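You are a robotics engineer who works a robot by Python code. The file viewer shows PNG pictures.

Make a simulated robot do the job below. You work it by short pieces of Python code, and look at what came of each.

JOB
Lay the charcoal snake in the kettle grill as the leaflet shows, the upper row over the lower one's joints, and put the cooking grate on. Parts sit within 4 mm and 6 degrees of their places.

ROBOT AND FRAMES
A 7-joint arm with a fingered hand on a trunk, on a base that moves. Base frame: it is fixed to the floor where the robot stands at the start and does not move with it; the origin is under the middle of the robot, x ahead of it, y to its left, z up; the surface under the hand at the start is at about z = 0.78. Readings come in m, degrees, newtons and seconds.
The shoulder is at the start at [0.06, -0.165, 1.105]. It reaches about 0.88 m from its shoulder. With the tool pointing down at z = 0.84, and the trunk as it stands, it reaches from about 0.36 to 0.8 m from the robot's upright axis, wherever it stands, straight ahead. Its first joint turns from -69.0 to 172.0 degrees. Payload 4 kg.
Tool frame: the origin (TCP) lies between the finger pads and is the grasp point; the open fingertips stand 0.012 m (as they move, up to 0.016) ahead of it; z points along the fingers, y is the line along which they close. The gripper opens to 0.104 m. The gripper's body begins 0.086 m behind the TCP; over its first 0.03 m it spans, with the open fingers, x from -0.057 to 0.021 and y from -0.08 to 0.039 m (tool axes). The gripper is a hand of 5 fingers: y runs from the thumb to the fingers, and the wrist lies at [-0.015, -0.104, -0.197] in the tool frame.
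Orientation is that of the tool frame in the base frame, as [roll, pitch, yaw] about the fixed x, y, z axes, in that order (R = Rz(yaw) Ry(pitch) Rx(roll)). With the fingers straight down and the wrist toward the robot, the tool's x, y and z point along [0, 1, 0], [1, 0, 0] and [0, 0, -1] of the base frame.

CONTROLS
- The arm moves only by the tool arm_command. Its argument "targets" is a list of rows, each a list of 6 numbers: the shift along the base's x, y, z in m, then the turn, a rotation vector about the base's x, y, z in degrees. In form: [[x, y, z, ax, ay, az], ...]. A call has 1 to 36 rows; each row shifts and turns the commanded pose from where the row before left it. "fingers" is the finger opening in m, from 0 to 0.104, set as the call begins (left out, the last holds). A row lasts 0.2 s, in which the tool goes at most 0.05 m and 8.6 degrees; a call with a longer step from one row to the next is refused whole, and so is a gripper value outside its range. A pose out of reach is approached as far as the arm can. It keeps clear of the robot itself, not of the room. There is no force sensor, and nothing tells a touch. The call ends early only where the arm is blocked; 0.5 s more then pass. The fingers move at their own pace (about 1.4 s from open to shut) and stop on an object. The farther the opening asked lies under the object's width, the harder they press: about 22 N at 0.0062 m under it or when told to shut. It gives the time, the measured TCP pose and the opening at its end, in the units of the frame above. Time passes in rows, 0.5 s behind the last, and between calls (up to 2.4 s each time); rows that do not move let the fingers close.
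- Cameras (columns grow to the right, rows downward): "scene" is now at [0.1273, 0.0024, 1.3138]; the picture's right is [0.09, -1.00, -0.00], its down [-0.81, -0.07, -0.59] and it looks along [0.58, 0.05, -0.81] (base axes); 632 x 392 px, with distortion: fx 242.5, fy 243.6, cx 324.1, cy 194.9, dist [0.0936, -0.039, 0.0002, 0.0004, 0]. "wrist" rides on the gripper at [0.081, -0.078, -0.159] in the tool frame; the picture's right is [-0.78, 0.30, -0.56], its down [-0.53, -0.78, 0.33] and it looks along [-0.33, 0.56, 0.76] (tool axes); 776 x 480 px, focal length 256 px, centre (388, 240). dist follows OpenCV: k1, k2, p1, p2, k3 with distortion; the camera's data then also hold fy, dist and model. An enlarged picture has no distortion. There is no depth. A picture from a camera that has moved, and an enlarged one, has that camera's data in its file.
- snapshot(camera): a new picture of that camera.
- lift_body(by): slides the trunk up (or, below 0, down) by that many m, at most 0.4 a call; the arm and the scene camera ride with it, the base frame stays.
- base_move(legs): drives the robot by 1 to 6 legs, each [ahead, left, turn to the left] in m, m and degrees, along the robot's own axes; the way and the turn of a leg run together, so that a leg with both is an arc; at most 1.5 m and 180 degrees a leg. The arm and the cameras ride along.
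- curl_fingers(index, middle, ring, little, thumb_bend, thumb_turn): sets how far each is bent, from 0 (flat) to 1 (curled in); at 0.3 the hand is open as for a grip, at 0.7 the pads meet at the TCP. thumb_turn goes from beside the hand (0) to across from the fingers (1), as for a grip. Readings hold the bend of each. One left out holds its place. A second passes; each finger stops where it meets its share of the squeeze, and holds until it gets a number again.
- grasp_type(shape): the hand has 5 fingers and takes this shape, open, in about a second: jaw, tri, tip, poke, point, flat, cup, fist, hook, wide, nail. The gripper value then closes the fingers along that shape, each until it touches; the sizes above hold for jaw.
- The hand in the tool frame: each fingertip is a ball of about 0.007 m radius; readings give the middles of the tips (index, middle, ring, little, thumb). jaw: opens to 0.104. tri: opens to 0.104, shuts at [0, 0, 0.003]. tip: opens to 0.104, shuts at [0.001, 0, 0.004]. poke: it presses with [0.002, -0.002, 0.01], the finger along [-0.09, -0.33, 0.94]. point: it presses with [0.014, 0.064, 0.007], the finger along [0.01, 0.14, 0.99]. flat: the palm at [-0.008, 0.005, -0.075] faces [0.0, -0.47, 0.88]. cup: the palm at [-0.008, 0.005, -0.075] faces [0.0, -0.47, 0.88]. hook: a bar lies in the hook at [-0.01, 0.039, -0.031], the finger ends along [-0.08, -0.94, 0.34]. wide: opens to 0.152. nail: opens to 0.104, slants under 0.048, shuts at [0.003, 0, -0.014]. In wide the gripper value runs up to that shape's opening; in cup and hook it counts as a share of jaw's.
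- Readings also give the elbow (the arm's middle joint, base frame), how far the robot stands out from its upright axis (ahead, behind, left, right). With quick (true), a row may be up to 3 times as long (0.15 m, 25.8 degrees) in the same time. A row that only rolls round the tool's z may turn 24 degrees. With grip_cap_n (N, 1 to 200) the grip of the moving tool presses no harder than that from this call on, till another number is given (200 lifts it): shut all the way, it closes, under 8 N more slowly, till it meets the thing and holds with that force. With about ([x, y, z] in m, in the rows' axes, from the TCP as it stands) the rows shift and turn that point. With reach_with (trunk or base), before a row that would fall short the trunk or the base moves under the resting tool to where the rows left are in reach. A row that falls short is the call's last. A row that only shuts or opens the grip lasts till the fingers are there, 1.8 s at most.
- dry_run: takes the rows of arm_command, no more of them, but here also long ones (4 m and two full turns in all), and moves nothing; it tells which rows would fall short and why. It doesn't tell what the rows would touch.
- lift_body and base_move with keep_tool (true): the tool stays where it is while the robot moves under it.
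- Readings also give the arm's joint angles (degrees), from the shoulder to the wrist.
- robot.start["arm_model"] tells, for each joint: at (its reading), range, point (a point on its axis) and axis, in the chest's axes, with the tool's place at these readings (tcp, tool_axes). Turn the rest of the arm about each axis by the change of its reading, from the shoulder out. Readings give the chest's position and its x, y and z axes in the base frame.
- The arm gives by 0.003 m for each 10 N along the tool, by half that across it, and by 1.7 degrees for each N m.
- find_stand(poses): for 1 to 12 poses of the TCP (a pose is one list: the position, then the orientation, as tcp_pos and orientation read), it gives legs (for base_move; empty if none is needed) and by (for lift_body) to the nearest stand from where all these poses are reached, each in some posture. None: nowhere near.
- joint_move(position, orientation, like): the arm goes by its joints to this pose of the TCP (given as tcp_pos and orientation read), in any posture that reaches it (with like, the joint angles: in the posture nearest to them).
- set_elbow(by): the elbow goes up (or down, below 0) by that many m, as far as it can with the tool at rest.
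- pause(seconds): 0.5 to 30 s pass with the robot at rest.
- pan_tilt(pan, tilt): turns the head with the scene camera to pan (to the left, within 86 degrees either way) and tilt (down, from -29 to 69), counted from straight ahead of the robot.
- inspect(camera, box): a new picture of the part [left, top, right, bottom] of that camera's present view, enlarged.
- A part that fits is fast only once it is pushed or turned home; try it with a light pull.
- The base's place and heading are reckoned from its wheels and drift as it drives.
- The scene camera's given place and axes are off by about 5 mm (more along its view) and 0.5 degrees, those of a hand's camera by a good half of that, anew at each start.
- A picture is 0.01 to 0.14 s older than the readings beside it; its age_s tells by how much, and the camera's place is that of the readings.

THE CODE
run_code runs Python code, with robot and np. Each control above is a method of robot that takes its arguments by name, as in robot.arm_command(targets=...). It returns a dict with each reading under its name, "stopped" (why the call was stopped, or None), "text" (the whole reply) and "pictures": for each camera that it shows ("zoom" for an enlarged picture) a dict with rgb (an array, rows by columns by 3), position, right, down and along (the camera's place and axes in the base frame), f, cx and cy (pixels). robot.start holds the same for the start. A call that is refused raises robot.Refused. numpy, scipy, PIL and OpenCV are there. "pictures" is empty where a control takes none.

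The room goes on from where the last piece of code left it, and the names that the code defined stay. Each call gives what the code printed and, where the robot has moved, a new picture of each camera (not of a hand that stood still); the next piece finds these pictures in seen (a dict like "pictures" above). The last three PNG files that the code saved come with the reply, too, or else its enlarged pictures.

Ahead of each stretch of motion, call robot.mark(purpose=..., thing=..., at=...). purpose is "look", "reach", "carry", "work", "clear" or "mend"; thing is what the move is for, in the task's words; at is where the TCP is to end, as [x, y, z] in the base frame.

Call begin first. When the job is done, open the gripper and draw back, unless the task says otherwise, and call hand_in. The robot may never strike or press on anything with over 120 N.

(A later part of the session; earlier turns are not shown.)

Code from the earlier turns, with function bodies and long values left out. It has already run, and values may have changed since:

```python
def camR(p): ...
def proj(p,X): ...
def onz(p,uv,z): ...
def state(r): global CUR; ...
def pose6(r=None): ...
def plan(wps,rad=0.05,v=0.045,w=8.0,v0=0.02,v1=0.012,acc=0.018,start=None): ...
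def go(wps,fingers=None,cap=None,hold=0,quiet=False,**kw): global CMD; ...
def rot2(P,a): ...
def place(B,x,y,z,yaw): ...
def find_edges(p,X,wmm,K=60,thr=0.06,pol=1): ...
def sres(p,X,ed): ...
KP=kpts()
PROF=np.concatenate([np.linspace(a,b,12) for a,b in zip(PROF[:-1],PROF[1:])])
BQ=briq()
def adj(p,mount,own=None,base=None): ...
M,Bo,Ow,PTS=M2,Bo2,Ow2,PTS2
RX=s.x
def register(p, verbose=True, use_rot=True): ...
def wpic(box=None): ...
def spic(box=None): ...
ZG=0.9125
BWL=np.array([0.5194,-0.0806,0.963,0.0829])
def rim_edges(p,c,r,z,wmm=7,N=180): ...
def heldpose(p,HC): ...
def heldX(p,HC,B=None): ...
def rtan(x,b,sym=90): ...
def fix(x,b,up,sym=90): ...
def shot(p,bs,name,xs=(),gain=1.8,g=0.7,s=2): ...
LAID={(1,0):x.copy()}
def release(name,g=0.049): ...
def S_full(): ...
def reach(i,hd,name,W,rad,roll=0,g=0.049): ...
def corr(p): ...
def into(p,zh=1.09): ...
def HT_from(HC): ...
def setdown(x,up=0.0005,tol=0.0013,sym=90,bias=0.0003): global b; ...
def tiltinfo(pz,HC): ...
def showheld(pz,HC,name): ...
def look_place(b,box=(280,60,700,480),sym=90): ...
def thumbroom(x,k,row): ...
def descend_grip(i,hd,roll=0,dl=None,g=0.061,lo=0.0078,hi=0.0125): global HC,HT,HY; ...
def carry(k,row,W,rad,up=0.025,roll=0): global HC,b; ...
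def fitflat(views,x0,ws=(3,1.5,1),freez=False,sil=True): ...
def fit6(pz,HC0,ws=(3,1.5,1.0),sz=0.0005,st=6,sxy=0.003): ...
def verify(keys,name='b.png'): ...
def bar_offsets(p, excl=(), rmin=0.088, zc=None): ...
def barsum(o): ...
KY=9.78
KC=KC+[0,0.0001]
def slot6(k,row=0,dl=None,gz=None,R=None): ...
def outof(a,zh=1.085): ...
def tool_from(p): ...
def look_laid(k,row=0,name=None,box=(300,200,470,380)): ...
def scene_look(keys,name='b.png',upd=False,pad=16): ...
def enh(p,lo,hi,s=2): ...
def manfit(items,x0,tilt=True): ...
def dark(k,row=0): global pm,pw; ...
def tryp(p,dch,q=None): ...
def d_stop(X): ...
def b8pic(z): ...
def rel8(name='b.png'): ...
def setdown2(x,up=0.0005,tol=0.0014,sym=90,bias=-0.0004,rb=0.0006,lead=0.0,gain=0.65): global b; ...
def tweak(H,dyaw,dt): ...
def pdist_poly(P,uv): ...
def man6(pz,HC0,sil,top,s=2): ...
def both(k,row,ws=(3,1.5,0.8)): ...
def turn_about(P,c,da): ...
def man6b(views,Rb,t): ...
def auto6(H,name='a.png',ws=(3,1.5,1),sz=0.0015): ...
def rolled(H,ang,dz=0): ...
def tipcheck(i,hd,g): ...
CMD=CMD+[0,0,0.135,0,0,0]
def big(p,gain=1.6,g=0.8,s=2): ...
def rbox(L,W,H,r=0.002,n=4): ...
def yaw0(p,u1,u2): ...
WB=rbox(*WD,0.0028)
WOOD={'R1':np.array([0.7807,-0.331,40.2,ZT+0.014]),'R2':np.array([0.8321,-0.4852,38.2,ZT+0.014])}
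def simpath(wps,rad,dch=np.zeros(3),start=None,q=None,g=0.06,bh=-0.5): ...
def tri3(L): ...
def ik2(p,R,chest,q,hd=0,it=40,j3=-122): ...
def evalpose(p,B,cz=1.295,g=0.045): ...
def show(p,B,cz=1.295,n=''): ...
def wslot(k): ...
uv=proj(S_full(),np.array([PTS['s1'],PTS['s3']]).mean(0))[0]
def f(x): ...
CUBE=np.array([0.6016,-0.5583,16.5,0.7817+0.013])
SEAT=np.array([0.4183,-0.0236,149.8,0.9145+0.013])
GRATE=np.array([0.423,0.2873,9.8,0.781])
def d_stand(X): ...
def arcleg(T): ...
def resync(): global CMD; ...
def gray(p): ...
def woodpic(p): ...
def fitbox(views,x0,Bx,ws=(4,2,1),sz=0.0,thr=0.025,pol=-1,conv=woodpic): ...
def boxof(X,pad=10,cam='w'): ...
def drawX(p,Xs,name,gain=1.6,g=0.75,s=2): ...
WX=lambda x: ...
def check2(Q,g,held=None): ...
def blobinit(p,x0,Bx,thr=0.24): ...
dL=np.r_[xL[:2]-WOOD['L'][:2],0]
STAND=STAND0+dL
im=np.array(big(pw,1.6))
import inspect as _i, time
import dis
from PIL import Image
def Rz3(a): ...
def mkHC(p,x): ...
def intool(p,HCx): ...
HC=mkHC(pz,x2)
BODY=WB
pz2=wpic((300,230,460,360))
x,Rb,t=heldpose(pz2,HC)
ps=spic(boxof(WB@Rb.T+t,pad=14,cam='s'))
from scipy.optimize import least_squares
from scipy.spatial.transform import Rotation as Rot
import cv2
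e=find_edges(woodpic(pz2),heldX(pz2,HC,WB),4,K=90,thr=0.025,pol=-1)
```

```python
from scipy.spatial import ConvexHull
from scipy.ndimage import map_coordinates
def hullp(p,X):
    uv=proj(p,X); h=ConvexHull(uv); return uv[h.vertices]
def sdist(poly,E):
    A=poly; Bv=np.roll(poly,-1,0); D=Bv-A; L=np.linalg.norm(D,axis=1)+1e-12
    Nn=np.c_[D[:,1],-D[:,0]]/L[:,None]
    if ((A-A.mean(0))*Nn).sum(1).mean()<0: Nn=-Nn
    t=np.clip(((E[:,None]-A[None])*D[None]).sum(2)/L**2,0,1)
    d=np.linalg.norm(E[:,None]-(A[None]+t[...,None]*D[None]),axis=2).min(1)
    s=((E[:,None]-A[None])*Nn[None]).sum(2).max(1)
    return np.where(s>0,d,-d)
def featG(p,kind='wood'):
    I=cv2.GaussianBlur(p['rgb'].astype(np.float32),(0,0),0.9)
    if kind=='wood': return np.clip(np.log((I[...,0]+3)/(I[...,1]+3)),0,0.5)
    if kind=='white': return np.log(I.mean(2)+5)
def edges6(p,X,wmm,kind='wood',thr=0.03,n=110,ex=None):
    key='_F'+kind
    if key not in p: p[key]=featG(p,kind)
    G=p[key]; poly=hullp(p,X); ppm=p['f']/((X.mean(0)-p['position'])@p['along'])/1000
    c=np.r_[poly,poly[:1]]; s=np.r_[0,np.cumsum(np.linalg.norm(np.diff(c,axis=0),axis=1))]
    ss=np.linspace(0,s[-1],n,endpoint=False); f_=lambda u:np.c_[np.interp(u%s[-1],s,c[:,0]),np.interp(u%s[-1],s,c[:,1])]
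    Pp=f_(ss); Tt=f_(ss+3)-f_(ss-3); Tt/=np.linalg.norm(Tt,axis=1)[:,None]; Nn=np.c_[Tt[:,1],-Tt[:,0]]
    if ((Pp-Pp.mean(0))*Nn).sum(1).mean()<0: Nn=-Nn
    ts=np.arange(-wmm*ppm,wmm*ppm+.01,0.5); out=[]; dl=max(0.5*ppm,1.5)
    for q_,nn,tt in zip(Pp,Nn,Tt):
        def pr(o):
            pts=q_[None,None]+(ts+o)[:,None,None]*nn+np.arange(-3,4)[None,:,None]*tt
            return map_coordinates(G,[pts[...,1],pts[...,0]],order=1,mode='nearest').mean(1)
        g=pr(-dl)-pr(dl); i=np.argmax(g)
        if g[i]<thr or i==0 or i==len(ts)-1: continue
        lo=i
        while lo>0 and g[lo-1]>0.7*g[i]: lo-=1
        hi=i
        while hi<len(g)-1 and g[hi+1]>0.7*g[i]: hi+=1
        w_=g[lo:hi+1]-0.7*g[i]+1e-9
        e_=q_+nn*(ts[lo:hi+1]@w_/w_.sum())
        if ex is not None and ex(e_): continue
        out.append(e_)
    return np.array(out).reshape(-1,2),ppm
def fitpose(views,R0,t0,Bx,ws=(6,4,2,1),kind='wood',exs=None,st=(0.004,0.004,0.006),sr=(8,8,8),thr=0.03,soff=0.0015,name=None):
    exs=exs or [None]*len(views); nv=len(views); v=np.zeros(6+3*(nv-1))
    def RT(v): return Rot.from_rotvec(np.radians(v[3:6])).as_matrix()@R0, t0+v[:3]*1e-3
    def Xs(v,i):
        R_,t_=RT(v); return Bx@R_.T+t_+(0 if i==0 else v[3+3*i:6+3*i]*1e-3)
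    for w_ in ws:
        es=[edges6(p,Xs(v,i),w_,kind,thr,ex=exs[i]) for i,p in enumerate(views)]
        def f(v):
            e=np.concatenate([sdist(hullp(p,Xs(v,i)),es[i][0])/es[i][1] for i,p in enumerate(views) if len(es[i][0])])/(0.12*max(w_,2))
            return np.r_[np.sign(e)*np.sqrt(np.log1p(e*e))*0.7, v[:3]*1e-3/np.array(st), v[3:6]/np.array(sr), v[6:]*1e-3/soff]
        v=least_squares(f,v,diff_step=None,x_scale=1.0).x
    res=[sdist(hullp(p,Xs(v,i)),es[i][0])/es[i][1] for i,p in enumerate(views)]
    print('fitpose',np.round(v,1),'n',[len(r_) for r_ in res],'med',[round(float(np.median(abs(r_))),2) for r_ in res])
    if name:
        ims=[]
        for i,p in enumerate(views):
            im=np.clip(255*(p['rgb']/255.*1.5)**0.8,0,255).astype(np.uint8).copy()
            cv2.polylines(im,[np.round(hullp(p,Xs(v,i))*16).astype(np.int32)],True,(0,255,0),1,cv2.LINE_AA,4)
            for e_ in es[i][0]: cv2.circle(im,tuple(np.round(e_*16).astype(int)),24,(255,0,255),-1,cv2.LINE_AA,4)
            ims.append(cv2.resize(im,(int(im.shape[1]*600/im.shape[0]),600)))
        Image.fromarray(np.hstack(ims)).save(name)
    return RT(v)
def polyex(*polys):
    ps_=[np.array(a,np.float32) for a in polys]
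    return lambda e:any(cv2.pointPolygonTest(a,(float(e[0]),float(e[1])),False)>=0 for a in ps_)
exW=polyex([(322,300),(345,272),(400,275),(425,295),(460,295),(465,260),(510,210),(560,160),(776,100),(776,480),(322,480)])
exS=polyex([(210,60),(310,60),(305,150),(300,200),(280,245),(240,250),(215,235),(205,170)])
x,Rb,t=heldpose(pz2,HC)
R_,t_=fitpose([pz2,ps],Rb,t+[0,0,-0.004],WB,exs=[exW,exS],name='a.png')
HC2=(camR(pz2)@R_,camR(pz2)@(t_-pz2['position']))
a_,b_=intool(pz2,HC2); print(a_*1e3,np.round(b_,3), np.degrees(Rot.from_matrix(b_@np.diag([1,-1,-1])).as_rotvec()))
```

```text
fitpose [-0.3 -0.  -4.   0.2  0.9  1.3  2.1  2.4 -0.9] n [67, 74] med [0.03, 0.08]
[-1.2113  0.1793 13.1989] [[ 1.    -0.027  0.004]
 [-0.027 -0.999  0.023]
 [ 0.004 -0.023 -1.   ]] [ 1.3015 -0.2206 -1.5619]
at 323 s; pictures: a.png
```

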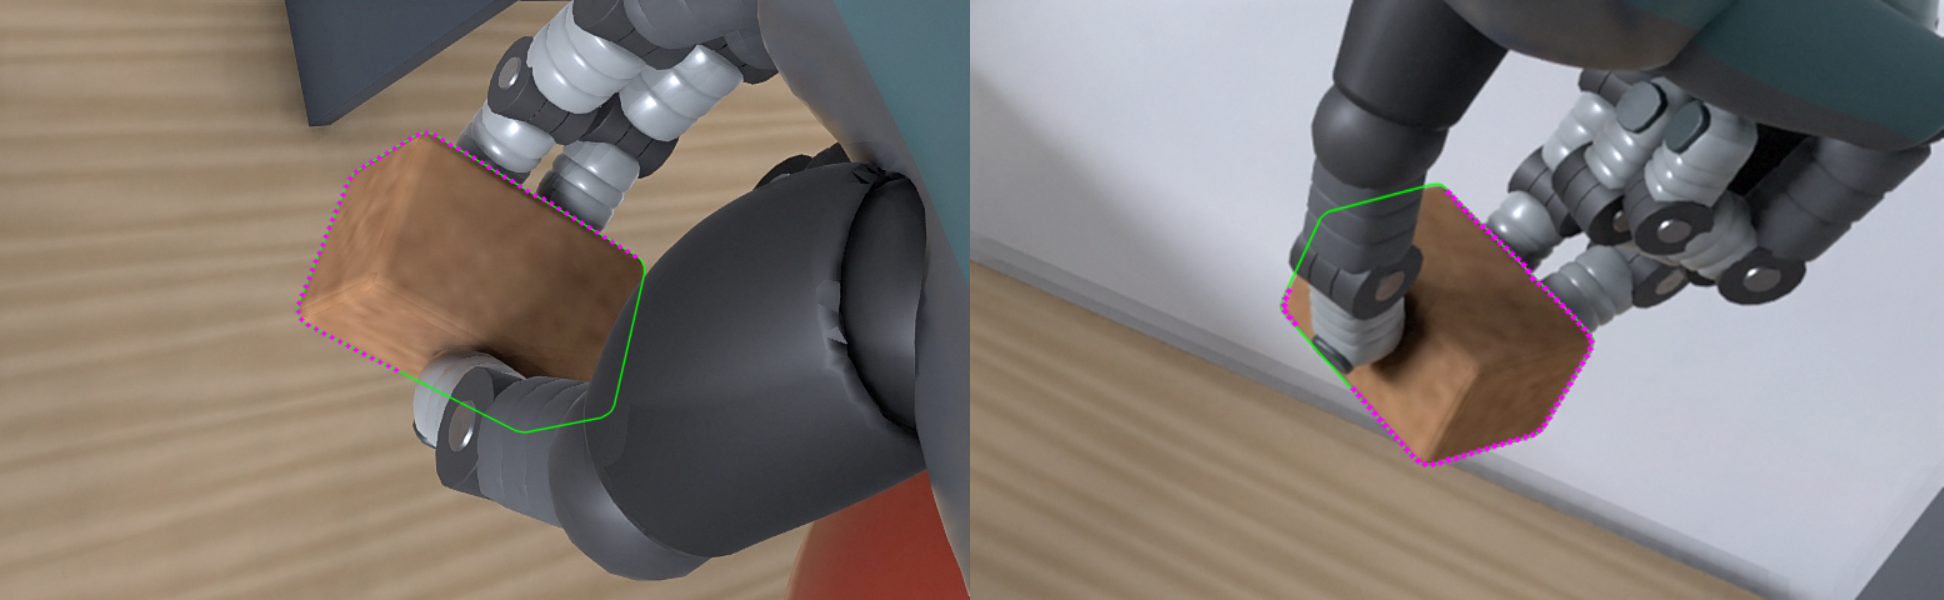

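```python
HC=HC2
def refit(box=(300,230,460,360),ex=None,Bx=None,ws=(3,2,1),name='a.png',kind='wood',st=(0.004,0.004,0.006),sr=(6,6,6),thr=0.03):
    Bx=BODY if Bx is None else Bx
    p=wpic(box); x,Rb,t=heldpose(p,HC)
    R_,t_=fitpose([p],Rb,t,Bx,ws=ws,exs=[exW if ex is None else ex],name=name,kind=kind,st=st,sr=sr,thr=thr)
    H=(camR(p)@R_,camR(p)@(t_-p['position']))
    a_,b_=intool(p,H); print('in tool',np.round(a_*1e3,1),'x axis',np.round(b_[:,0],3),'z axis',np.round(b_[:,2],3))
    return H
H0=refit()
state(robot.pause(seconds=0.5))
H1=refit(); print(CUR['finger_gap'],CUR['fingertips'],CUR['clock'])
```

```text
fitpose [ 0.  -0.1 -0.1  0.4  0.2  0. ] n [67] med [0.03]
in tool [-1.3  0.2 13.3] x axis [ 1.    -0.028 -0.001] z axis [ 0.     0.028 -1.   ]
fitpose [ 0.  -0.1 -0.1  0.4  0.1  0.1] n [67] med [0.03]
in tool [-1.3  0.2 13.3] x axis [ 1.    -0.028 -0.001] z axis [-0.     0.028 -1.   ]
0.0255 [[0.0091, 0.0195, 0.0033], [-0.0097, 0.0192, 0.0035], [-0.0247, -0.0037, -0.0662], [-0.0375, -0.0067, -0.0707], [-0.0006, -0.0222, 0.0029]] 323.4
at 323 s; pictures: scene, wrist, a.png
```

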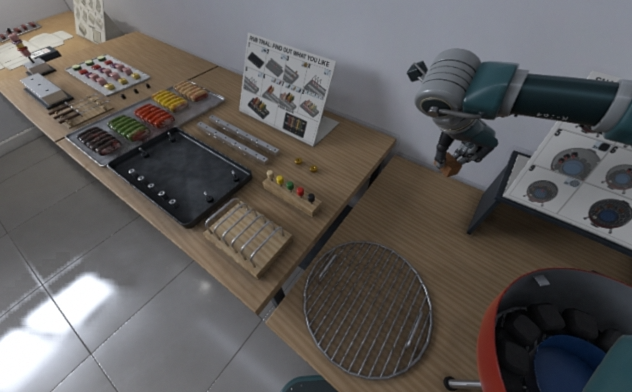

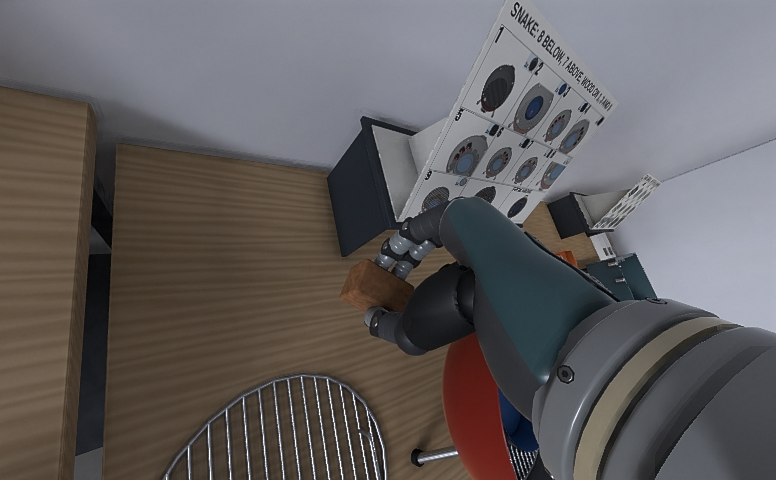

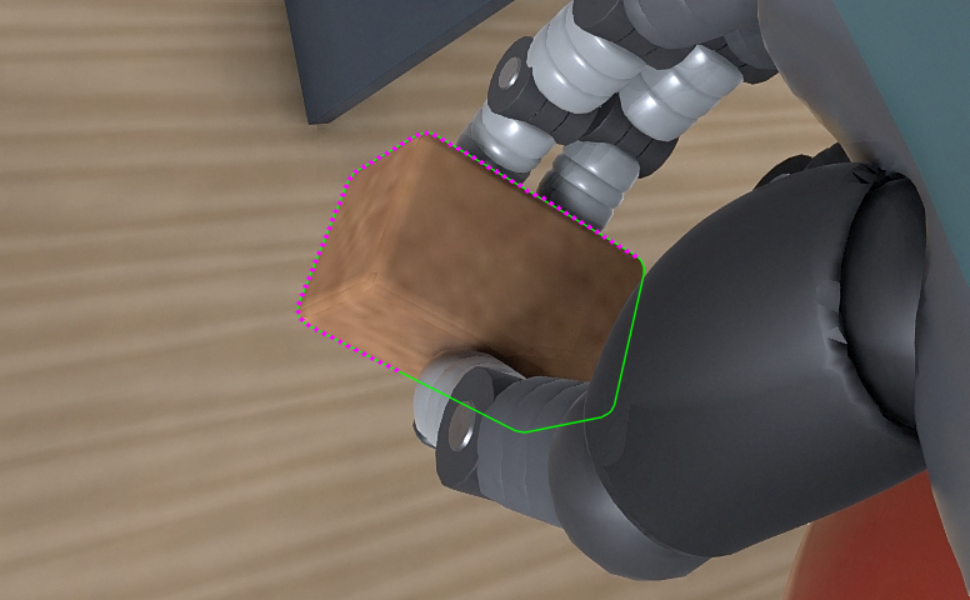

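```python
HC=H1
wps=[np.r_[0.635,0.315,1.12,-42,0,0]]
Q=plan(wps,start=CMD,v=0.02); print(len(Q)); check2(Q,0.03,None)
r=go(wps,v=0.02)
H1=refit(); print(CUR['finger_gap'],CUR['fingertips'],CUR['clock'])
```

```text
4
rows 3 ik 0 hand 215 arm 214 held 1000 bowl 342 | every row is in reach | q [ 112.   49. -114.  109. -100.  109.  -37.]
   stand 193
at [  0.6327   0.3126   1.1184 -41.7965   0.5     -0.4   ] err mm [-2.3 -2.4 -1.6] [ 0.2  0.5 -0.4] gap 0.0255 q [114.1, 48.0, -117.4, 109.6, -98.9, 107.9, -35.3] elb [0.5949, 0.0659, 1.3832] t 325.3
fitpose [-0.   0.1  0.2 -0.  -0.   0. ] n [67] med [0.04]
in tool [-1.2  0.2 13.2] x axis [ 1.    -0.029 -0.001] z axis [-0.     0.027 -1.   ]
0.0255 [[0.0091, 0.0195, 0.0033], [-0.0097, 0.0192, 0.0035], [-0.0247, -0.0037, -0.0662], [-0.0375, -0.0067, -0.0707], [-0.0006, -0.0222, 0.0029]] 325.3
at 325 s; pictures: scene, wrist, a.png
```

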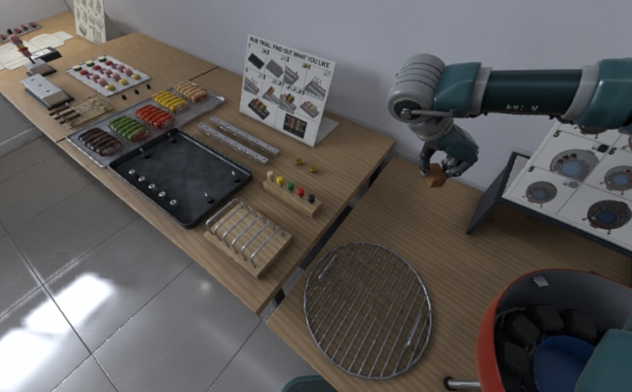

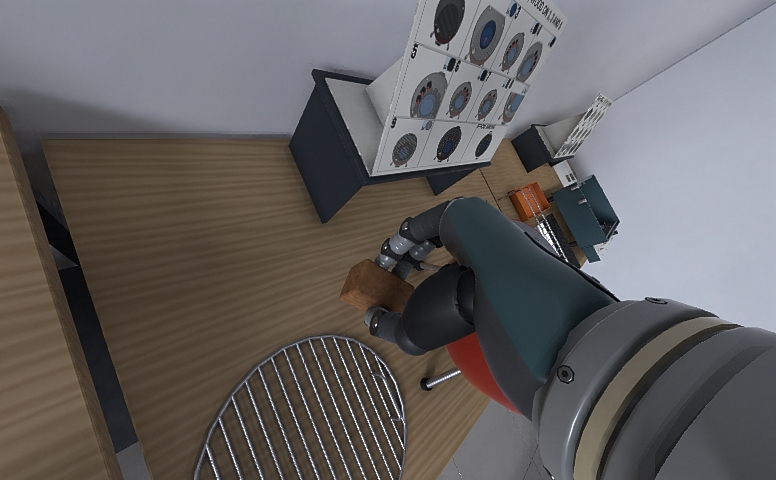

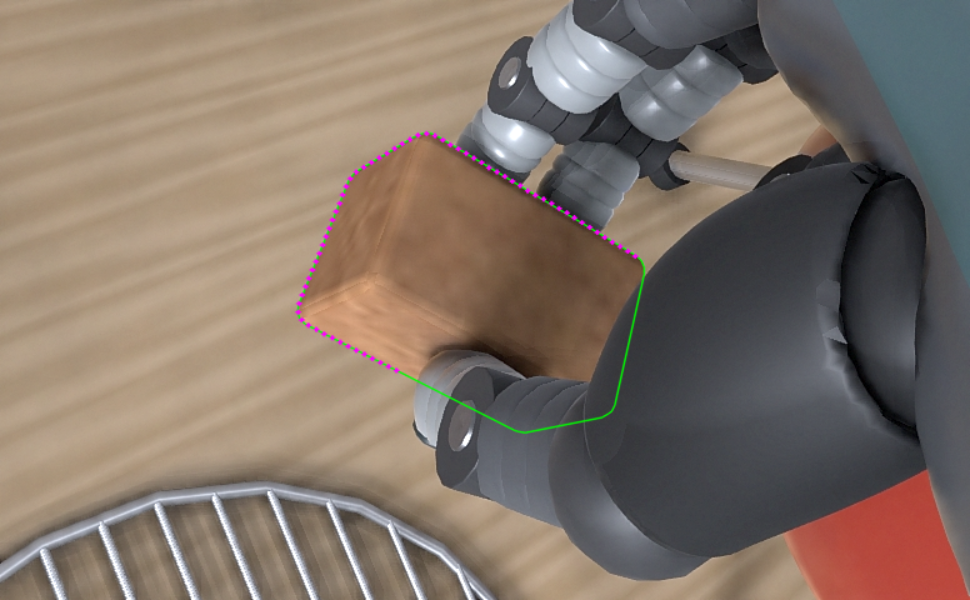

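```python
HC=H1
RS=(0.148,-0.29,34.)
leg=arcleg(RS); print(leg)
r=state(robot.base_move(legs=[[float(v) for v in leg]]))
print(r['stopped'],r['robot x, y, heading'],pose6(CUR),CUR['clock'],CUR['chest position'])
resync()
H1=refit()
```

```text
[-0.24410817828980083, -0.3428377966807128, -13.700000000000003]
None [0.1486, -0.2842, 34.5] [  0.7032  -0.2316   1.1177 -54.8983   0.5     -0.2   ] 328.6 [0.1513, -0.2893, 1.2975]
fitpose [-0.2 -0.1 -0.3  0.1 -0.7  0.4] n [67] med [0.03]
in tool [-1.4  0.1 13.4] x axis [ 0.999 -0.035 -0.012] z axis [-0.011  0.022 -1.   ]
at 329 s; pictures: scene, wrist, a.png
```

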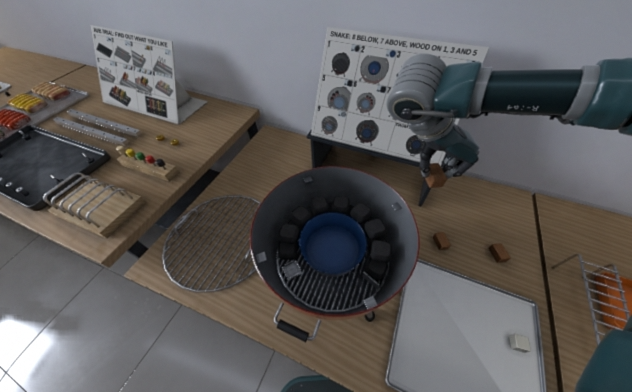

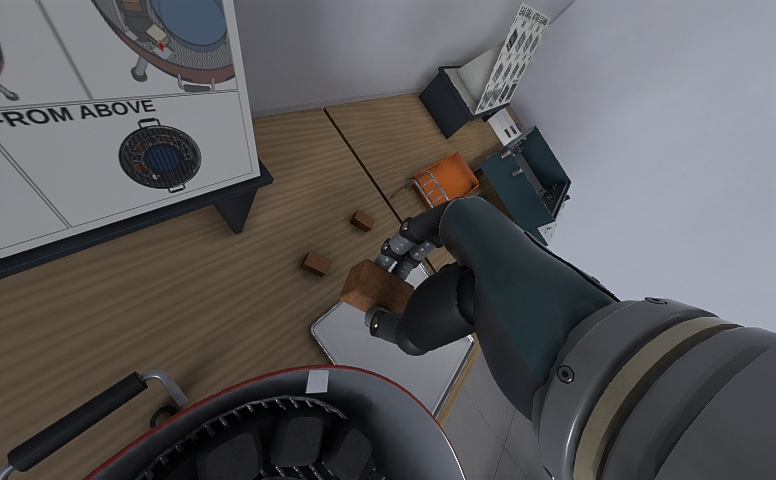

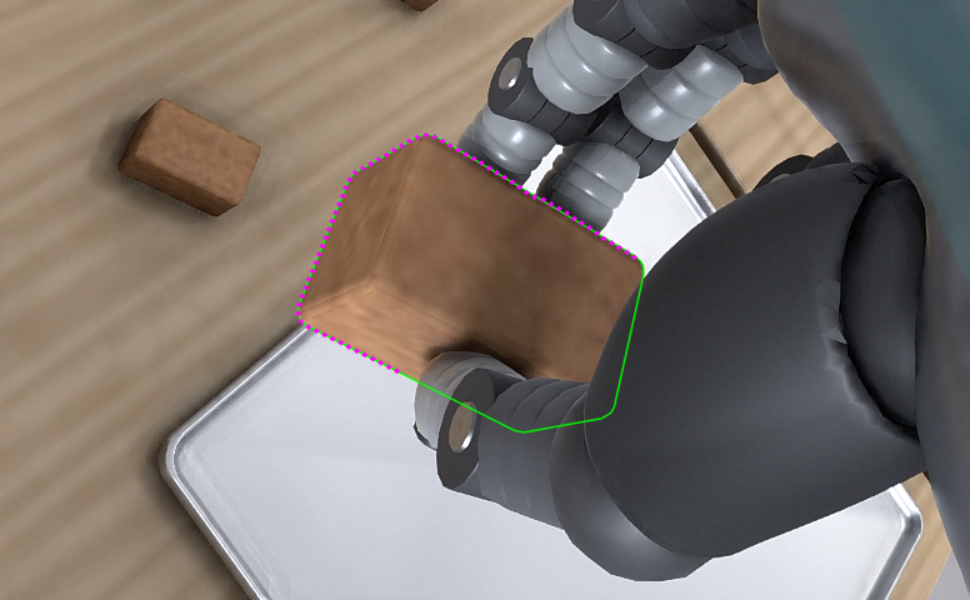

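```python
print(np.shape(RX),np.shape(KP),type(LAID),list(LAID.items())[:2],type(PTS), np.shape(STAND), type(BWL), np.shape(PROF))
print(PTS if not hasattr(PTS,'shape') else PTS.shape)
print(BWL)
dis.dis(slot6)
psK=spic((240,155,430,330))
im=enh(psK['rgb']).copy()
uv=proj(psK,RX)
for u in uv: cv2.circle(im,tuple(np.round(u).astype(int)),1,(0,255,0),-1)
Image.fromarray(im).resize((im.shape[1]*2,im.shape[0]*2)).save('a.png')
```

```text
(4,) (102, 3) <class 'dict'> [((1, 0), array([  0.4525,   0.0138, 125.4254,   0.9275])), ((2, 0), array([ 0.5079,  0.0345, 96.4704,  0.9275]))] <class 'dict'> (1968, 3) <class 'numpy.ndarray'> (72, 2)
{'FLa': array([0.6034, 0.0542, 1.0159]), 'FLb': array([0.6186, 0.0428, 1.0167]), 'FRa': array([ 0.6549, -0.1661,  1.017 ]), 'FRb': array([ 0.6436, -0.1827,  1.0168]), 'NLa': array([0.3936, 0.0179, 1.0169]), 'NLb': array([0.3821, 0.0019, 1.0172]), 'NRa': array([ 0.4339, -0.2183,  1.0166]), 'NRb': array([ 0.4181, -0.2074,  1.0157]), 'pinF': array([ 0.5959, -0.0684,  0.9196]), 'pinL': array([ 0.4687, -0.0216,  0.92  ]), 'pinR': array([ 0.491 , -0.1549,  0.9201]), 's1': array([ 0.4439, -0.0171,  0.9162]), 's2': array([ 0.4256, -0.049 ,  0.9138]), 's3': array([ 0.3932, -0.03  ,  0.9147]), 's4': array([0.4117, 0.0021, 0.915 ]), 'stopI': array([ 0.4993, -0.1786,  0.9373]), 'stopO': array([ 0.49  , -0.2214,  0.938 ])}
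[ 0.5194 -0.0806  0.963   0.0829]
  2           RESUME                   0

  3           LOAD_FAST                2 (dl)
              POP_JUMP_IF_NOT_NONE     6 (to L1)
              LOAD_GLOBAL              0 (DEL)
              JUMP_FORWARD             1 (to L2)
      L1:     LOAD_FAST                2 (dl)
      L2:     STORE_FAST_LOAD_FAST    35 (dl, gz)
              POP_JUMP_IF_NOT_NONE     6 (to L3)
              LOAD_GLOBAL              2 (GZ)
              JUMP_FORWARD             1 (to L4)
      L3:     LOAD_FAST                3 (gz)
      L4:     STORE_FAST               3 (gz)

  4           LOAD_GLOBAL              4 (KY)
              LOAD_CONST               1 (115)
              BINARY_OP                0 (+)
              LOAD_CONST               2 (30)
              LOAD_FAST                0 (k)
              LOAD_CONST               3 (1)
              BINARY_OP               10 (-)
              BINARY_OP                5 (*)
              BINARY_OP               10 (-)
              LOAD_CONST               4 (15)
              LOAD_FAST                1 (row)
              BINARY_OP                5 (*)
              BINARY_OP               10 (-)
              STORE_FAST_LOAD_FAST    84 (th, R)
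              COPY                     1
              TO_BOOL
              POP_JUMP_IF_TRUE        10 (to L6)
              POP_TOP
              LOAD_FAST                1 (row)
              LOAD_CONST               5 (0)
              COMPARE_OP              88 (bool(==))
              POP_JUMP_IF_FALSE        2 (to L5)
              LOAD_CONST               6 (0.1162)
              JUMP_FORWARD             1 (to L6)
      L5:     LOAD_CONST               7 (0.116)
      L6:     STORE_FAST               4 (R)

  5           LOAD_GLOBAL              6 (np)
              LOAD_ATTR                8 (r_)
              LOAD_GLOBAL             10 (KC)
              LOAD_FAST                4 (R)
              LOAD_GLOBAL              6 (np)
              LOAD_ATTR               13 (array + NULL|self)
              LOAD_GLOBAL              6 (np)
              LOAD_ATTR               15 (cos + NULL|self)
              LOAD_GLOBAL              6 (np)
              LOAD_ATTR               17 (radians + NULL|self)
              LOAD_FAST                5 (th)
              CALL                     1
              CALL                     1
              LOAD_GLOBAL              6 (np)
              LOAD_ATTR               19 (sin + NULL|self)
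              LOAD_GLOBAL              6 (np)
              LOAD_ATTR               17 (radians + NULL|self)
              LOAD_FAST                5 (th)
              CALL                     1
              CALL                     1
              BUILD_LIST               2
              CALL                     1
              BINARY_OP                5 (*)
              BINARY_OP                0 (+)
              LOAD_FAST                5 (th)
              LOAD_GLOBAL             20 (ZG)
              LOAD_CONST               8 (0.015)
              BINARY_OP                0 (+)
              LOAD_CONST               9 (0.03)
              LOAD_FAST                1 (row)
              BINARY_OP                5 (*)
              BINARY_OP                0 (+)
              BUILD_TUPLE              3
              BINARY_SUBSCR
              STORE_FAST               6 (b)

  6           LOAD_FAST                6 (b)
              LOAD_GLOBAL             23 (pick6 + NULL)
              LOAD_FAST_LOAD_FAST    101 (b, th)
              LOAD_CONST              10 (90)
              BINARY_OP               10 (-)
              LOAD_FAST_LOAD_FAST     35 (dl, gz)
              CALL                     4
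              BUILD_TUPLE              2
              RETURN_VALUE
Traceback (most recent call last):
  File "code182", line 6, in <module>
    im=enh(psK['rgb']).copy()
       ~~~^^^^^^^^^^^^
TypeError: enh() missing 2 required positional arguments: 'lo' and 'hi'
at 329 s; pictures: 919_zoom.png
```

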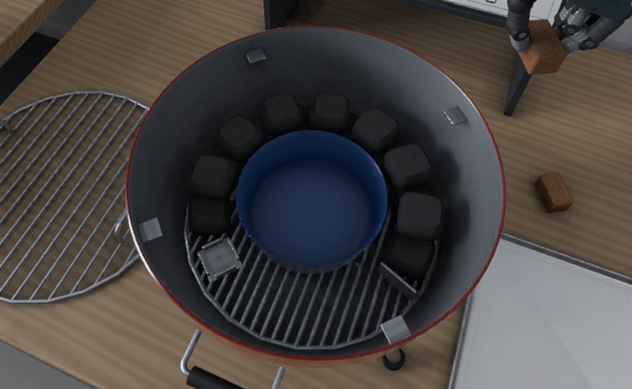

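```python
print(RX); dis.dis(rim_edges)
def circ(c,r,z,n=120):
    a=np.linspace(0,2*np.pi,n,endpoint=False); return np.c_[c[0]+r*np.cos(a),c[1]+r*np.sin(a),np.full(n,z)]
def overlay(p,name,s=2.5,gain=1.7,extra=()):
    im=np.clip(255*(p['rgb']/255.*gain)**0.7,0,255).astype(np.uint8); im=cv2.resize(im,None,fx=s,fy=s,interpolation=cv2.INTER_CUBIC)
    def dd(uv,col,r=2):
        for u in uv:
            if abs(u).max()<5000: cv2.circle(im,tuple(np.round(((u+.5)*s-.5)*16).astype(int)),r*16,col,-1,cv2.LINE_AA,4)
    dd(proj(p,circ(RX[:2],RX[3],RX[2])),(0,255,0),1)
    dd(proj(p,circ(BWL[:2],BWL[3],BWL[2])),(0,255,255),1)
    dd(proj(p,np.array(list(PTS.values()))),(255,0,255))
    for (k,row),x in LAID.items():
        if row==1:
            h=hullp(p,place(BQ,x[0],x[1],x[3],x[2])); cv2.polylines(im,[np.round(((h+.5)*s-.5)*16).astype(np.int32)],True,(255,255,0),1,cv2.LINE_AA,4)
    for X in extra:
        h=hullp(p,X); cv2.polylines(im,[np.round(((h+.5)*s-.5)*16).astype(np.int32)],True,(0,255,0),1,cv2.LINE_AA,4)
    Image.fromarray(im).save(name)
overlay(psK,'a.png')
```

```text
CALL                     0
                STORE_FAST              20 (lo)

  12            LOAD_FAST               19 (v)
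                LOAD_ATTR               29 (max + NULL|self)
                CALL                     0
                LOAD_FAST               20 (lo)
                BINARY_OP               10 (-)
                LOAD_CONST              24 (0.11)
                COMPARE_OP              18 (bool(<))
                POP_JUMP_IF_TRUE        26 (to L9)
                LOAD_FAST               20 (lo)
                LOAD_CONST              25 (0.04)
                COMPARE_OP             148 (bool(>))
                POP_JUMP_IF_TRUE        20 (to L9)
                LOAD_FAST               19 (v)
                LOAD_ATTR               29 (max + NULL|self)
                CALL                     0
                LOAD_CONST              26 (0.08)
                COMPARE_OP              18 (bool(<))
                POP_JUMP_IF_FALSE        3 (to L10)
        L9:     EXTENDED_ARG             2
                JUMP_BACKWARD          555 (to L1)

  13   L10:     LOAD_GLOBAL              2 (np)
                LOAD_ATTR               37 (argmax + NULL|self)
                LOAD_FAST               19 (v)
                LOAD_FAST               20 (lo)
                LOAD_CONST              27 (0.09)
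                BINARY_OP                0 (+)
                COMPARE_OP             132 (>)
                CALL                     1
                STORE_FAST              21 (j)
                LOAD_FAST               19 (v)
                LOAD_FAST               21 (j)
                LOAD_FAST               21 (j)
                LOAD_CONST              28 (10)
                BINARY_OP                0 (+)
                BINARY_SLICE
                LOAD_ATTR               29 (max + NULL|self)
                CALL                     0
                STORE_FAST              22 (pk)
                LOAD_FAST               20 (lo)
                LOAD_FAST               22 (pk)
                BINARY_OP                0 (+)
                LOAD_CONST               6 (2)
                BINARY_OP               11 (/)
                STORE_FAST              23 (th)
                LOAD_GLOBAL              2 (np)
                LOAD_ATTR               37 (argmax + NULL|self)
                LOAD_FAST               19 (v)
                LOAD_FAST               23 (th)
                COMPARE_OP             132 (>)
                CALL                     1
                STORE_FAST              21 (j)

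  14            LOAD_FAST               21 (j)
                LOAD_CONST              19 (4)
                COMPARE_OP              18 (bool(<))
                POP_JUMP_IF_FALSE        3 (to L11)
                EXTENDED_ARG             2
                JUMP_BACKWARD          645 (to L1)

  15   L11:     LOAD_FAST               18 (t)
                LOAD_FAST               21 (j)
                LOAD_CONST              13 (1)
                BINARY_OP               10 (-)
                BINARY_SUBSCR
                LOAD_CONST              20 (0.25)
                LOAD_FAST               23 (th)
                LOAD_FAST               19 (v)
                LOAD_FAST               21 (j)
                LOAD_CONST              13 (1)
                BINARY_OP               10 (-)
                BINARY_SUBSCR
                BINARY_OP               10 (-)
                BINARY_OP                5 (*)
                LOAD_FAST               19 (v)
                LOAD_FAST               21 (j)
                BINARY_SUBSCR
                LOAD_FAST               19 (v)
                LOAD_FAST               21 (j)
                LOAD_CONST              13 (1)
                BINARY_OP               10 (-)
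                BINARY_SUBSCR
                BINARY_OP               10 (-)
                BINARY_OP               11 (/)
                BINARY_OP                0 (+)
                STORE_FAST              24 (tt)
                LOAD_FAST                9 (out)
                LOAD_ATTR               39 (append + NULL|self)
                LOAD_FAST               14 (u)
                LOAD_CONST               8 (0)
                BINARY_SUBSCR
                LOAD_FAST               24 (tt)
                LOAD_FAST               15 (Nn)
                BINARY_OP                5 (*)
                BINARY_OP                0 (+)
                CALL                     1
                POP_TOP
                EXTENDED_ARG             2
                JUMP_BACKWARD          712 (to L1)

   3   L12:     END_FOR
                POP_TOP

  16            LOAD_GLOBAL              2 (np)
                LOAD_ATTR               15 (array + NULL|self)
                LOAD_FAST                9 (out)
                CALL                     1
                LOAD_ATTR               41 (reshape + NULL|self)
                LOAD_CONST              29 (-1)
                LOAD_CONST               6 (2)
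                CALL                     2
                RETURN_VALUE

  --   L13:     SWAP                     2
                POP_TOP

   4            SWAP                     2
                STORE_FAST              11 (k)
                RERAISE                  0
ExceptionTable:
  L2 to L5 -> L13 [5]

Disassembly of <code object <genexpr> at 0x7f9ccbed3860, file "code55", line 10>:
  --           COPY_FREE_VARS           3

  10           RETURN_GENERATOR
               POP_TOP
       L1:     RESUME                   0
               LOAD_FAST                0 (.0)
               GET_ITER
       L2:     FOR_ITER               132 (to L3)
               STORE_FAST               1 (k)
               LOAD_GLOBAL              0 (cv2)
               LOAD_ATTR                3 (remap + NULL|self)
               LOAD_DEREF               2 (F)
               LOAD_DEREF               3 (S_)
               LOAD_FAST                1 (k)
               LOAD_DEREF               4 (T)
               BINARY_OP                5 (*)
               BINARY_OP                0 (+)
               LOAD_CONST               0 (None)
               LOAD_CONST               0 (None)
               LOAD_CONST               0 (None)
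               BUILD_SLICE              2
               LOAD_CONST               1 (0)
               BUILD_TUPLE              3
               BINARY_SUBSCR
               LOAD_ATTR                5 (astype + NULL|self)
               LOAD_GLOBAL              6 (np)
               LOAD_ATTR                8 (float32)
               CALL                     1
               LOAD_DEREF               3 (S_)
               LOAD_FAST                1 (k)
               LOAD_DEREF               4 (T)
               BINARY_OP                5 (*)
               BINARY_OP                0 (+)
               LOAD_CONST               0 (None)
               LOAD_CONST               0 (None)
               LOAD_CONST               0 (None)
               BUILD_SLICE              2
               LOAD_CONST               2 (1)
               BUILD_TUPLE              3
               BINARY_SUBSCR
               LOAD_ATTR                5 (astype + NULL|self)
               LOAD_GLOBAL              6 (np)
               LOAD_ATTR                8 (float32)
               CALL                     1
               LOAD_GLOBAL              0 (cv2)
               LOAD_ATTR               10 (INTER_LINEAR)
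               CALL                     4
               LOAD_CONST               1 (0)
               BINARY_SUBSCR
               YIELD_VALUE              0
               RESUME                   5
               POP_TOP
               JUMP_BACKWARD          134 (to L2)
       L3:     END_FOR
               POP_TOP
               RETURN_CONST             0 (None)

  --   L4:     CALL_INTRINSIC_1         3 (INTRINSIC_STOPITERATION_ERROR)
               RERAISE                  1
ExceptionTable:
  L1 to L4 -> L4 [0] lasti
at 329 s; pictures: a.png
```

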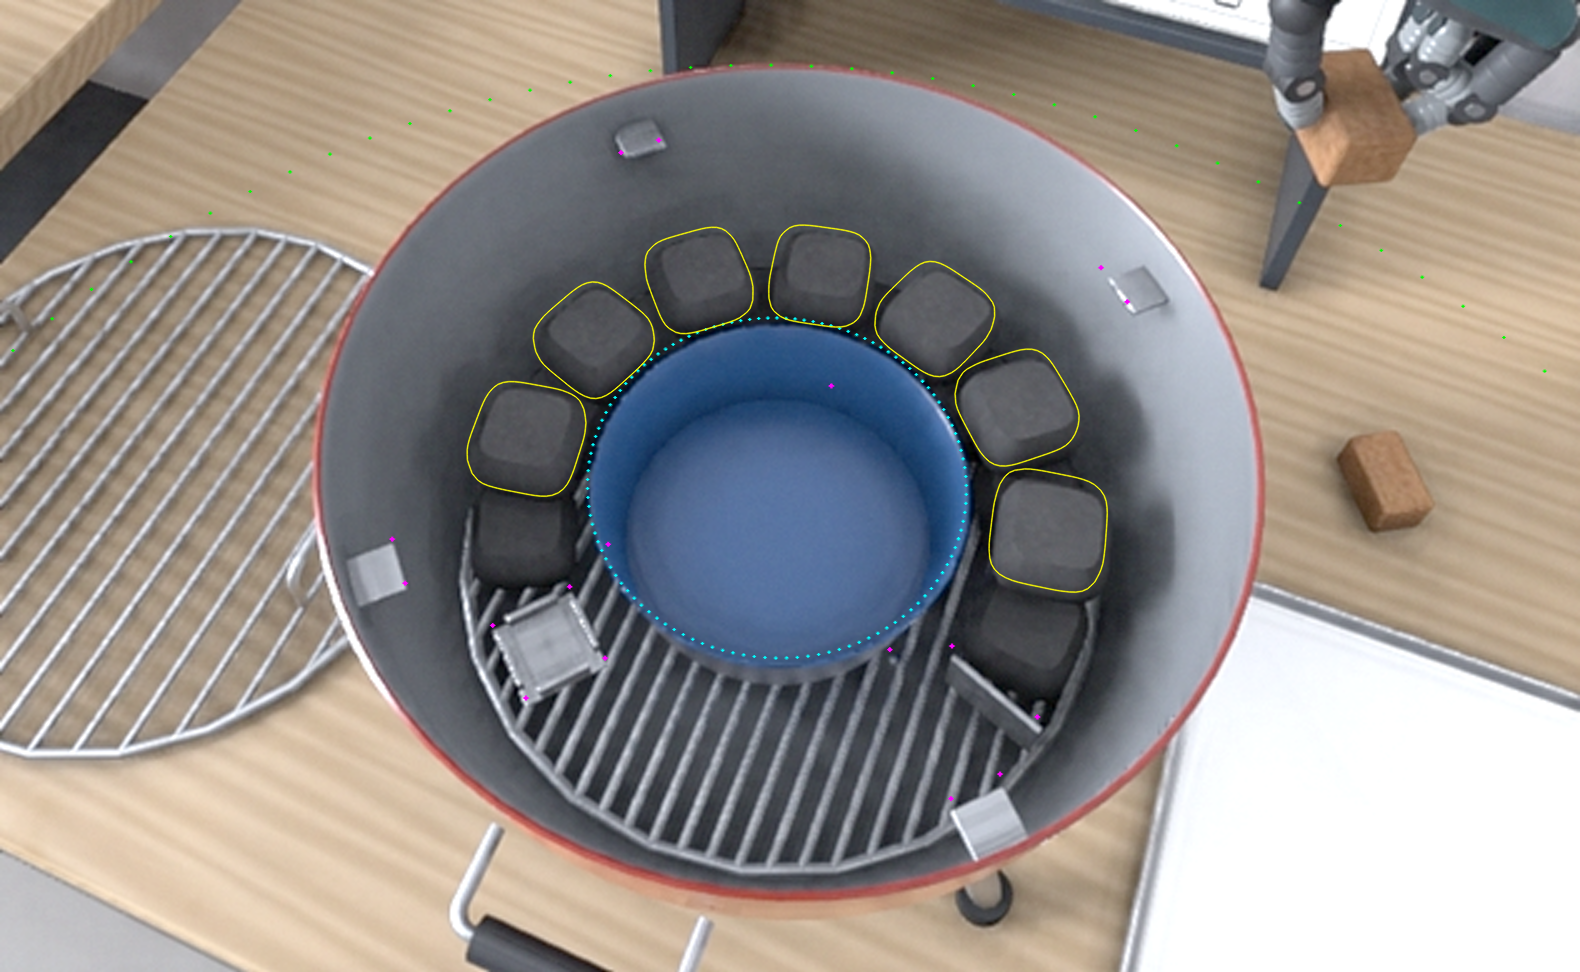

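```python
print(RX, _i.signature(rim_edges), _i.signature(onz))
tabs={}
ims=[]
for n in ['FL','FR','NL','NR']:
    c=(PTS[n+'a']+PTS[n+'b'])/2
    p0=spic(); u=proj(p0,c[None])[0] if False else proj(S_full if False else p0,c[None])[0]
    p=spic((u[0]-26,u[1]-16,u[0]+26,u[1]+16)); tabs[n]=p
    im=np.clip(255*(p['rgb']/255.*1.7)**0.8,0,255).astype(np.uint8).copy()
    for k in 'ab':
        uu=proj(p,PTS[n+k][None])[0]; cv2.circle(im,tuple(np.round(uu).astype(int)),2,(255,0,255),-1); print(n+k,np.round(uu,1))
    ims.append(im); print(im.shape)
Image.fromarray(np.vstack([np.hstack(ims[:2]),np.hstack(ims[2:])])).save('a.png')
```

```text
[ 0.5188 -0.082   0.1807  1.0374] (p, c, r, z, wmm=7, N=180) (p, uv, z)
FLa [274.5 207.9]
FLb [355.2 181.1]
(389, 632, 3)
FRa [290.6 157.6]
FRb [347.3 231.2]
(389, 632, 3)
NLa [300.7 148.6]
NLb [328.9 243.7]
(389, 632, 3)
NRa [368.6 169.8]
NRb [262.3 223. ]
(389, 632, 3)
at 329 s; pictures: a.png
```

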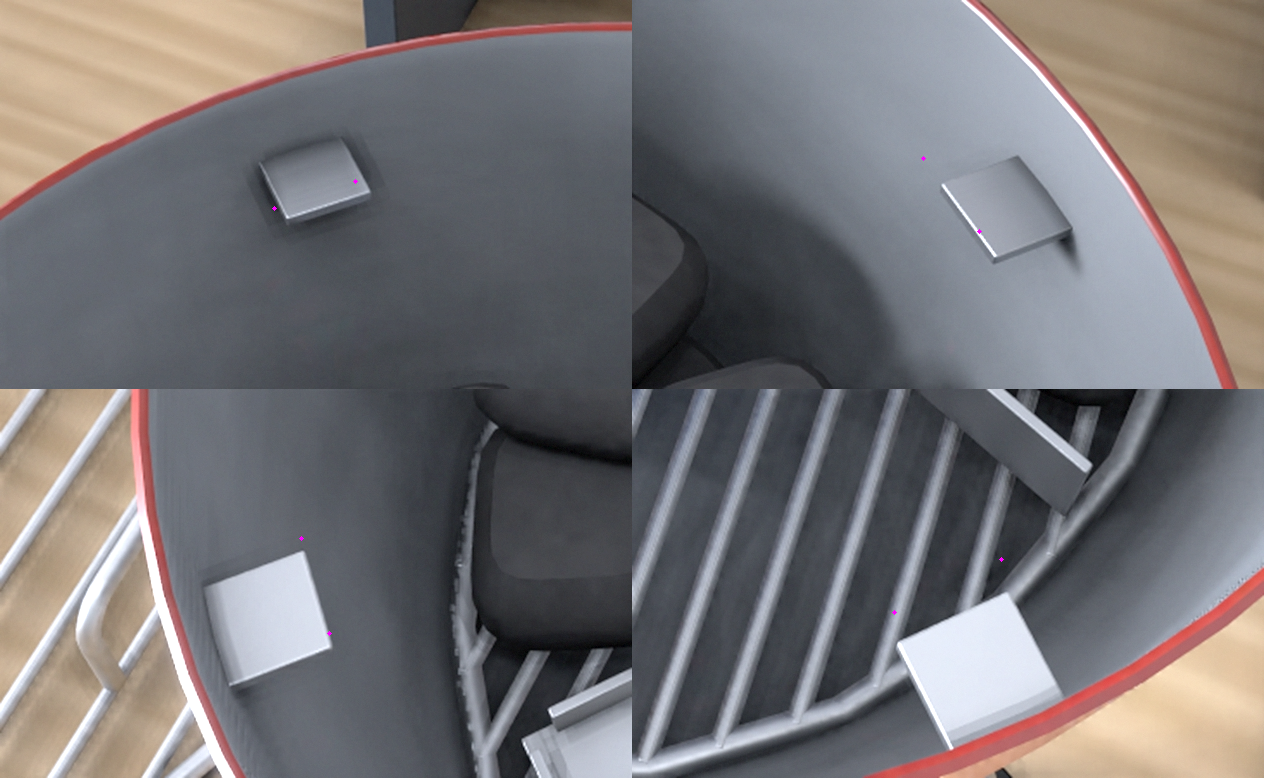

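```python
obs={'FLa':(287.5,218),'FLb':(370,191.5),'FRa':(309.5,185),'FRb':(363.5,256),'NLa':(304,162),'NLb':(331.5,258),'NRa':(376,204),'NRb':(265.5,254)}
def TW(X,v):
    X=np.array(X,float); Y=X.copy(); Y[...,:2]=(X[...,:2]-KC)@rot2(v[2]).T+KC+v[:2]*1e-3
    if X.shape[-1]>2 and len(v)>3: Y[...,2]+=v[3]*1e-3
    return Y
def ideal_tab(n):
    a={'FL':45,'FR':-45,'NL':135,'NR':-135}[n[:2]]+KY
    c=[np.r_[KC+rot2(a)@np.array([0.1607,s*0.01]),1.017] for s in (1,-1)]
    return min(c,key=lambda q_:np.linalg.norm(q_-PTS[n]))
for n in obs: print(n,np.round((ideal_tab(n)-PTS[n])*1e3,1))
def gauge(obs,tabs,pK,v0=np.zeros(4),ideal=False):
    v=v0.astype(float)
    for it in range(3):
        c=TW(np.r_[RX[:2],RX[3]],v); E=rim_edges(pK,c[:2],RX[2],c[2],wmm=9 if it==0 else 4)
        def f(v):
            r_=[]
            for n,u in obs.items():
                p=tabs[n[:2]]; X=TW(ideal_tab(n) if ideal else PTS[n],v); d=(X-p['position'])@p['along']
                r_+=list((proj(p,X[None])[0]-u)/p['f']*d*1e3/0.5)
            c=TW(np.r_[RX[:2],RX[3]],v); Y=np.array([onz(pK,e,c[2]) for e in E])
            e=(np.linalg.norm(Y[:,:2]-c[:2],axis=1)-RX[2])*1e3/0.5
            return np.r_[r_,np.sign(e)*np.sqrt(np.log1p(e*e))*0.4]
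        s=least_squares(f,v); v=s.x
    print('gauge',np.round(v,2),'rim n',len(E),'tab res',np.round(s.fun[:2*len(obs)]*0.5,1))
    return v
vG=gauge(obs,tabs,psK); vG2=gauge(obs,tabs,psK,ideal=True)
```

```text
Traceback (most recent call last):
  File "code185", line 10, in <module>
    for n in obs: print(n,np.round((ideal_tab(n)-PTS[n])*1e3,1))
                                    ~~~~~~~~~^^^
  File "code185", line 8, in ideal_tab
    c=[np.r_[KC+rot2(a)@np.array([0.1607,s*0.01]),1.017] for s in (1,-1)]
                ~~~~^^^
TypeError: rot2() missing 1 required positional argument: 'a'
at 329 s; pictures: none, as the robot has not moved
```

```python
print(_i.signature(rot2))
def R2(a): return Rz3(a)[:2,:2]
def TW(X,v):
    X=np.array(X,float); Y=X.copy(); Y[...,:2]=(X[...,:2]-KC)@R2(v[2]).T+KC+v[:2]*1e-3
    if X.shape[-1]>2 and len(v)>3: Y[...,2]+=v[3]*1e-3
    return Y
def ideal_tab(n):
    a={'FL':45,'FR':-45,'NL':135,'NR':-135}[n[:2]]+KY
    c=[np.r_[KC+R2(a)@np.array([0.1607,s*0.01]),1.017] for s in (1,-1)]
    return min(c,key=lambda q_:np.linalg.norm(q_-PTS[n]))
for n in obs: print(n,np.round((ideal_tab(n)-PTS[n])*1e3,1))
def gauge(obs,tabs,pK,v0=np.zeros(4),ideal=False):
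    v=v0.astype(float)
    for it in range(3):
        c=TW(np.r_[RX[:2],RX[3]],v); E=rim_edges(pK,c[:2],RX[2],c[2],wmm=9 if it==0 else 4)
        def f(v):
            r_=[]
            for n,u in obs.items():
                p=tabs[n[:2]]; X=TW(ideal_tab(n) if ideal else PTS[n],v); d=(X-p['position'])@p['along']
                r_+=list((proj(p,X[None])[0]-u)/p['f']*d*1e3/0.5)
            c=TW(np.r_[RX[:2],RX[3]],v); Y=np.array([np.ravel(onz(pK,e,c[2])) for e in E])
            e=(np.linalg.norm(Y[:,:2]-c[:2],axis=1)-RX[2])*1e3/0.5
            return np.r_[r_,np.sign(e)*np.sqrt(np.log1p(e*e))*0.4]
        s=least_squares(f,v); v=s.x
    print('gauge',np.round(v,2),'rim n',len(E),'tab res',np.round(s.fun[:2*len(obs)]*0.5,1))
    return v
vG=gauge(obs,tabs,psK); vG2=gauge(obs,tabs,psK,ideal=True)
```

```text
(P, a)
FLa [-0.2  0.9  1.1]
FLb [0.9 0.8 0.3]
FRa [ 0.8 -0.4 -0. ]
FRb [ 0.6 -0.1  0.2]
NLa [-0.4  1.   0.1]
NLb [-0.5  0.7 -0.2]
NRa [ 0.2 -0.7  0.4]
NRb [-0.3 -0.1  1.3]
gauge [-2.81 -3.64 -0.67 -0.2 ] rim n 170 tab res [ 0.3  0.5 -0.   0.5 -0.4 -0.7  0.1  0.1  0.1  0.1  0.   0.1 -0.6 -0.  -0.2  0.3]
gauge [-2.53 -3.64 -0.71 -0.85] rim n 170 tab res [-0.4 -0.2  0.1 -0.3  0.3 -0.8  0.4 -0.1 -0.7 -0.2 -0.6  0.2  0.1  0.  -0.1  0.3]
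at 329 s; pictures: none, as the robot has not moved
```

```python
print(type(KC),WOOD,CUBE,SEAT,GRATE,dL)
STAND=STAND-np.r_[dL[:2],0]
def regauge(v):
    global KC,KY,RX,KP,LAID,PTS,WOOD,CUBE,SEAT,GRATE,STAND,BWL
    v=np.r_[v[:3]]
    def T4(x): x=np.array(x,float); x[:2]=TW(x[:2],v); x[2]+=v[2]; return x
    RX=np.r_[TW(RX[:2],v),RX[2:]]; BWL=np.r_[TW(BWL[:2],v),BWL[2:]]
    KP=TW(KP,v); STAND=TW(STAND,v)
    LAID={k:T4(x) for k,x in LAID.items()}; PTS={k:TW(x,v) for k,x in PTS.items()}
    WOOD={k:T4(x) for k,x in WOOD.items()}; CUBE=T4(CUBE); SEAT=T4(SEAT); GRATE=T4(GRATE)
    KY=KY+v[2]; KC=np.array(KC)+v[:2]*1e-3
regauge(np.r_[-2.7,-3.64,-0.68])
def d_bowl(X):
    rz=np.c_[np.hypot(X[:,0]-BWL[0],X[:,1]-BWL[1]),X[:,2]]
    pr=np.c_[np.linspace(0.071,0.083,25),np.linspace(ZG,ZG+0.05,25)]
    return np.linalg.norm(rz[:,None]-pr[None],axis=2).min(1)
print(KC,KY)
q,own=register(psK)
overlay(q,'a.png')
for k in (1,2,3,4,5,6,7):
    x=LAID[(k,1)]; X=place(BQ,x[0],x[1],x[3],x[2])
    p=spic(boxof(X,pad=10,cam='s')); p=adj(p,M['s'],own) if False else p
    xf=fitflat(p,x,ws=(3,2,1)) if True else None
    bb=slot6(k,1)[0]
    print(k,rtan(xf,bb),'| before',rtan(x,bb))
```

```text
<class 'numpy.ndarray'> {'R1': array([ 0.7807, -0.331 , 40.2   ,  0.792 ]), 'R2': array([ 0.8321, -0.4852, 38.2   ,  0.792 ]), 'L': array([ 0.8957,  0.2761, 79.703 ,  0.792 ])} [ 0.6016 -0.5583 16.5     0.7947] [  0.4183  -0.0236 149.8      0.9275] [0.423  0.2873 9.8    0.781 ] [-0.0025 -0.0088  0.    ]
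[ 0.516  -0.0856] 9.1
reg [-0.1 -0.1  0. ] [ 0.01 -0.04 -0.  ] 170 |  -0.2  -0.1  -0.2   0.1   0.2   0.1   0.1     .  -0.1   0.0  -0.2  -0.2   0.1   0.0   0.0   0.1   0.8  -0.1
Traceback (most recent call last):
  File "code187", line 23, in <module>
    xf=fitflat(p,x,ws=(3,2,1)) if True else None
       ~~~~~~~^^^^^^^^^^^^^^^^
  File "code66", line 43, in fitflat
    es=[find_edges(p,X(x,BQ),w,K=90,thr=0.04) for p in views]; et=[find_edges(p,X(x,TOPC),w,K=90,thr=0.012,pol=-1) for p in views]
        ~~~~~~~~~~^^^^^^^^^^^^^^^^^^^^^^^^^^^
  File "code39", line 19, in find_edges
    uv=proj(p,X); C,Nn=contour(uv,K); d=(X.mean(0)-p['position'])@camR(p)[2]; ppm=p['f']/d/1000
  File "code6", line 8, in proj
    X=np.atleast_2d(np.asarray(X,float)); c=(X-np.array(p['position']))@camR(p).T
                                                        ~^^^^^^^^^^^^
TypeError: string indices must be integers, not 'str'
at 329 s; pictures: a.png
```

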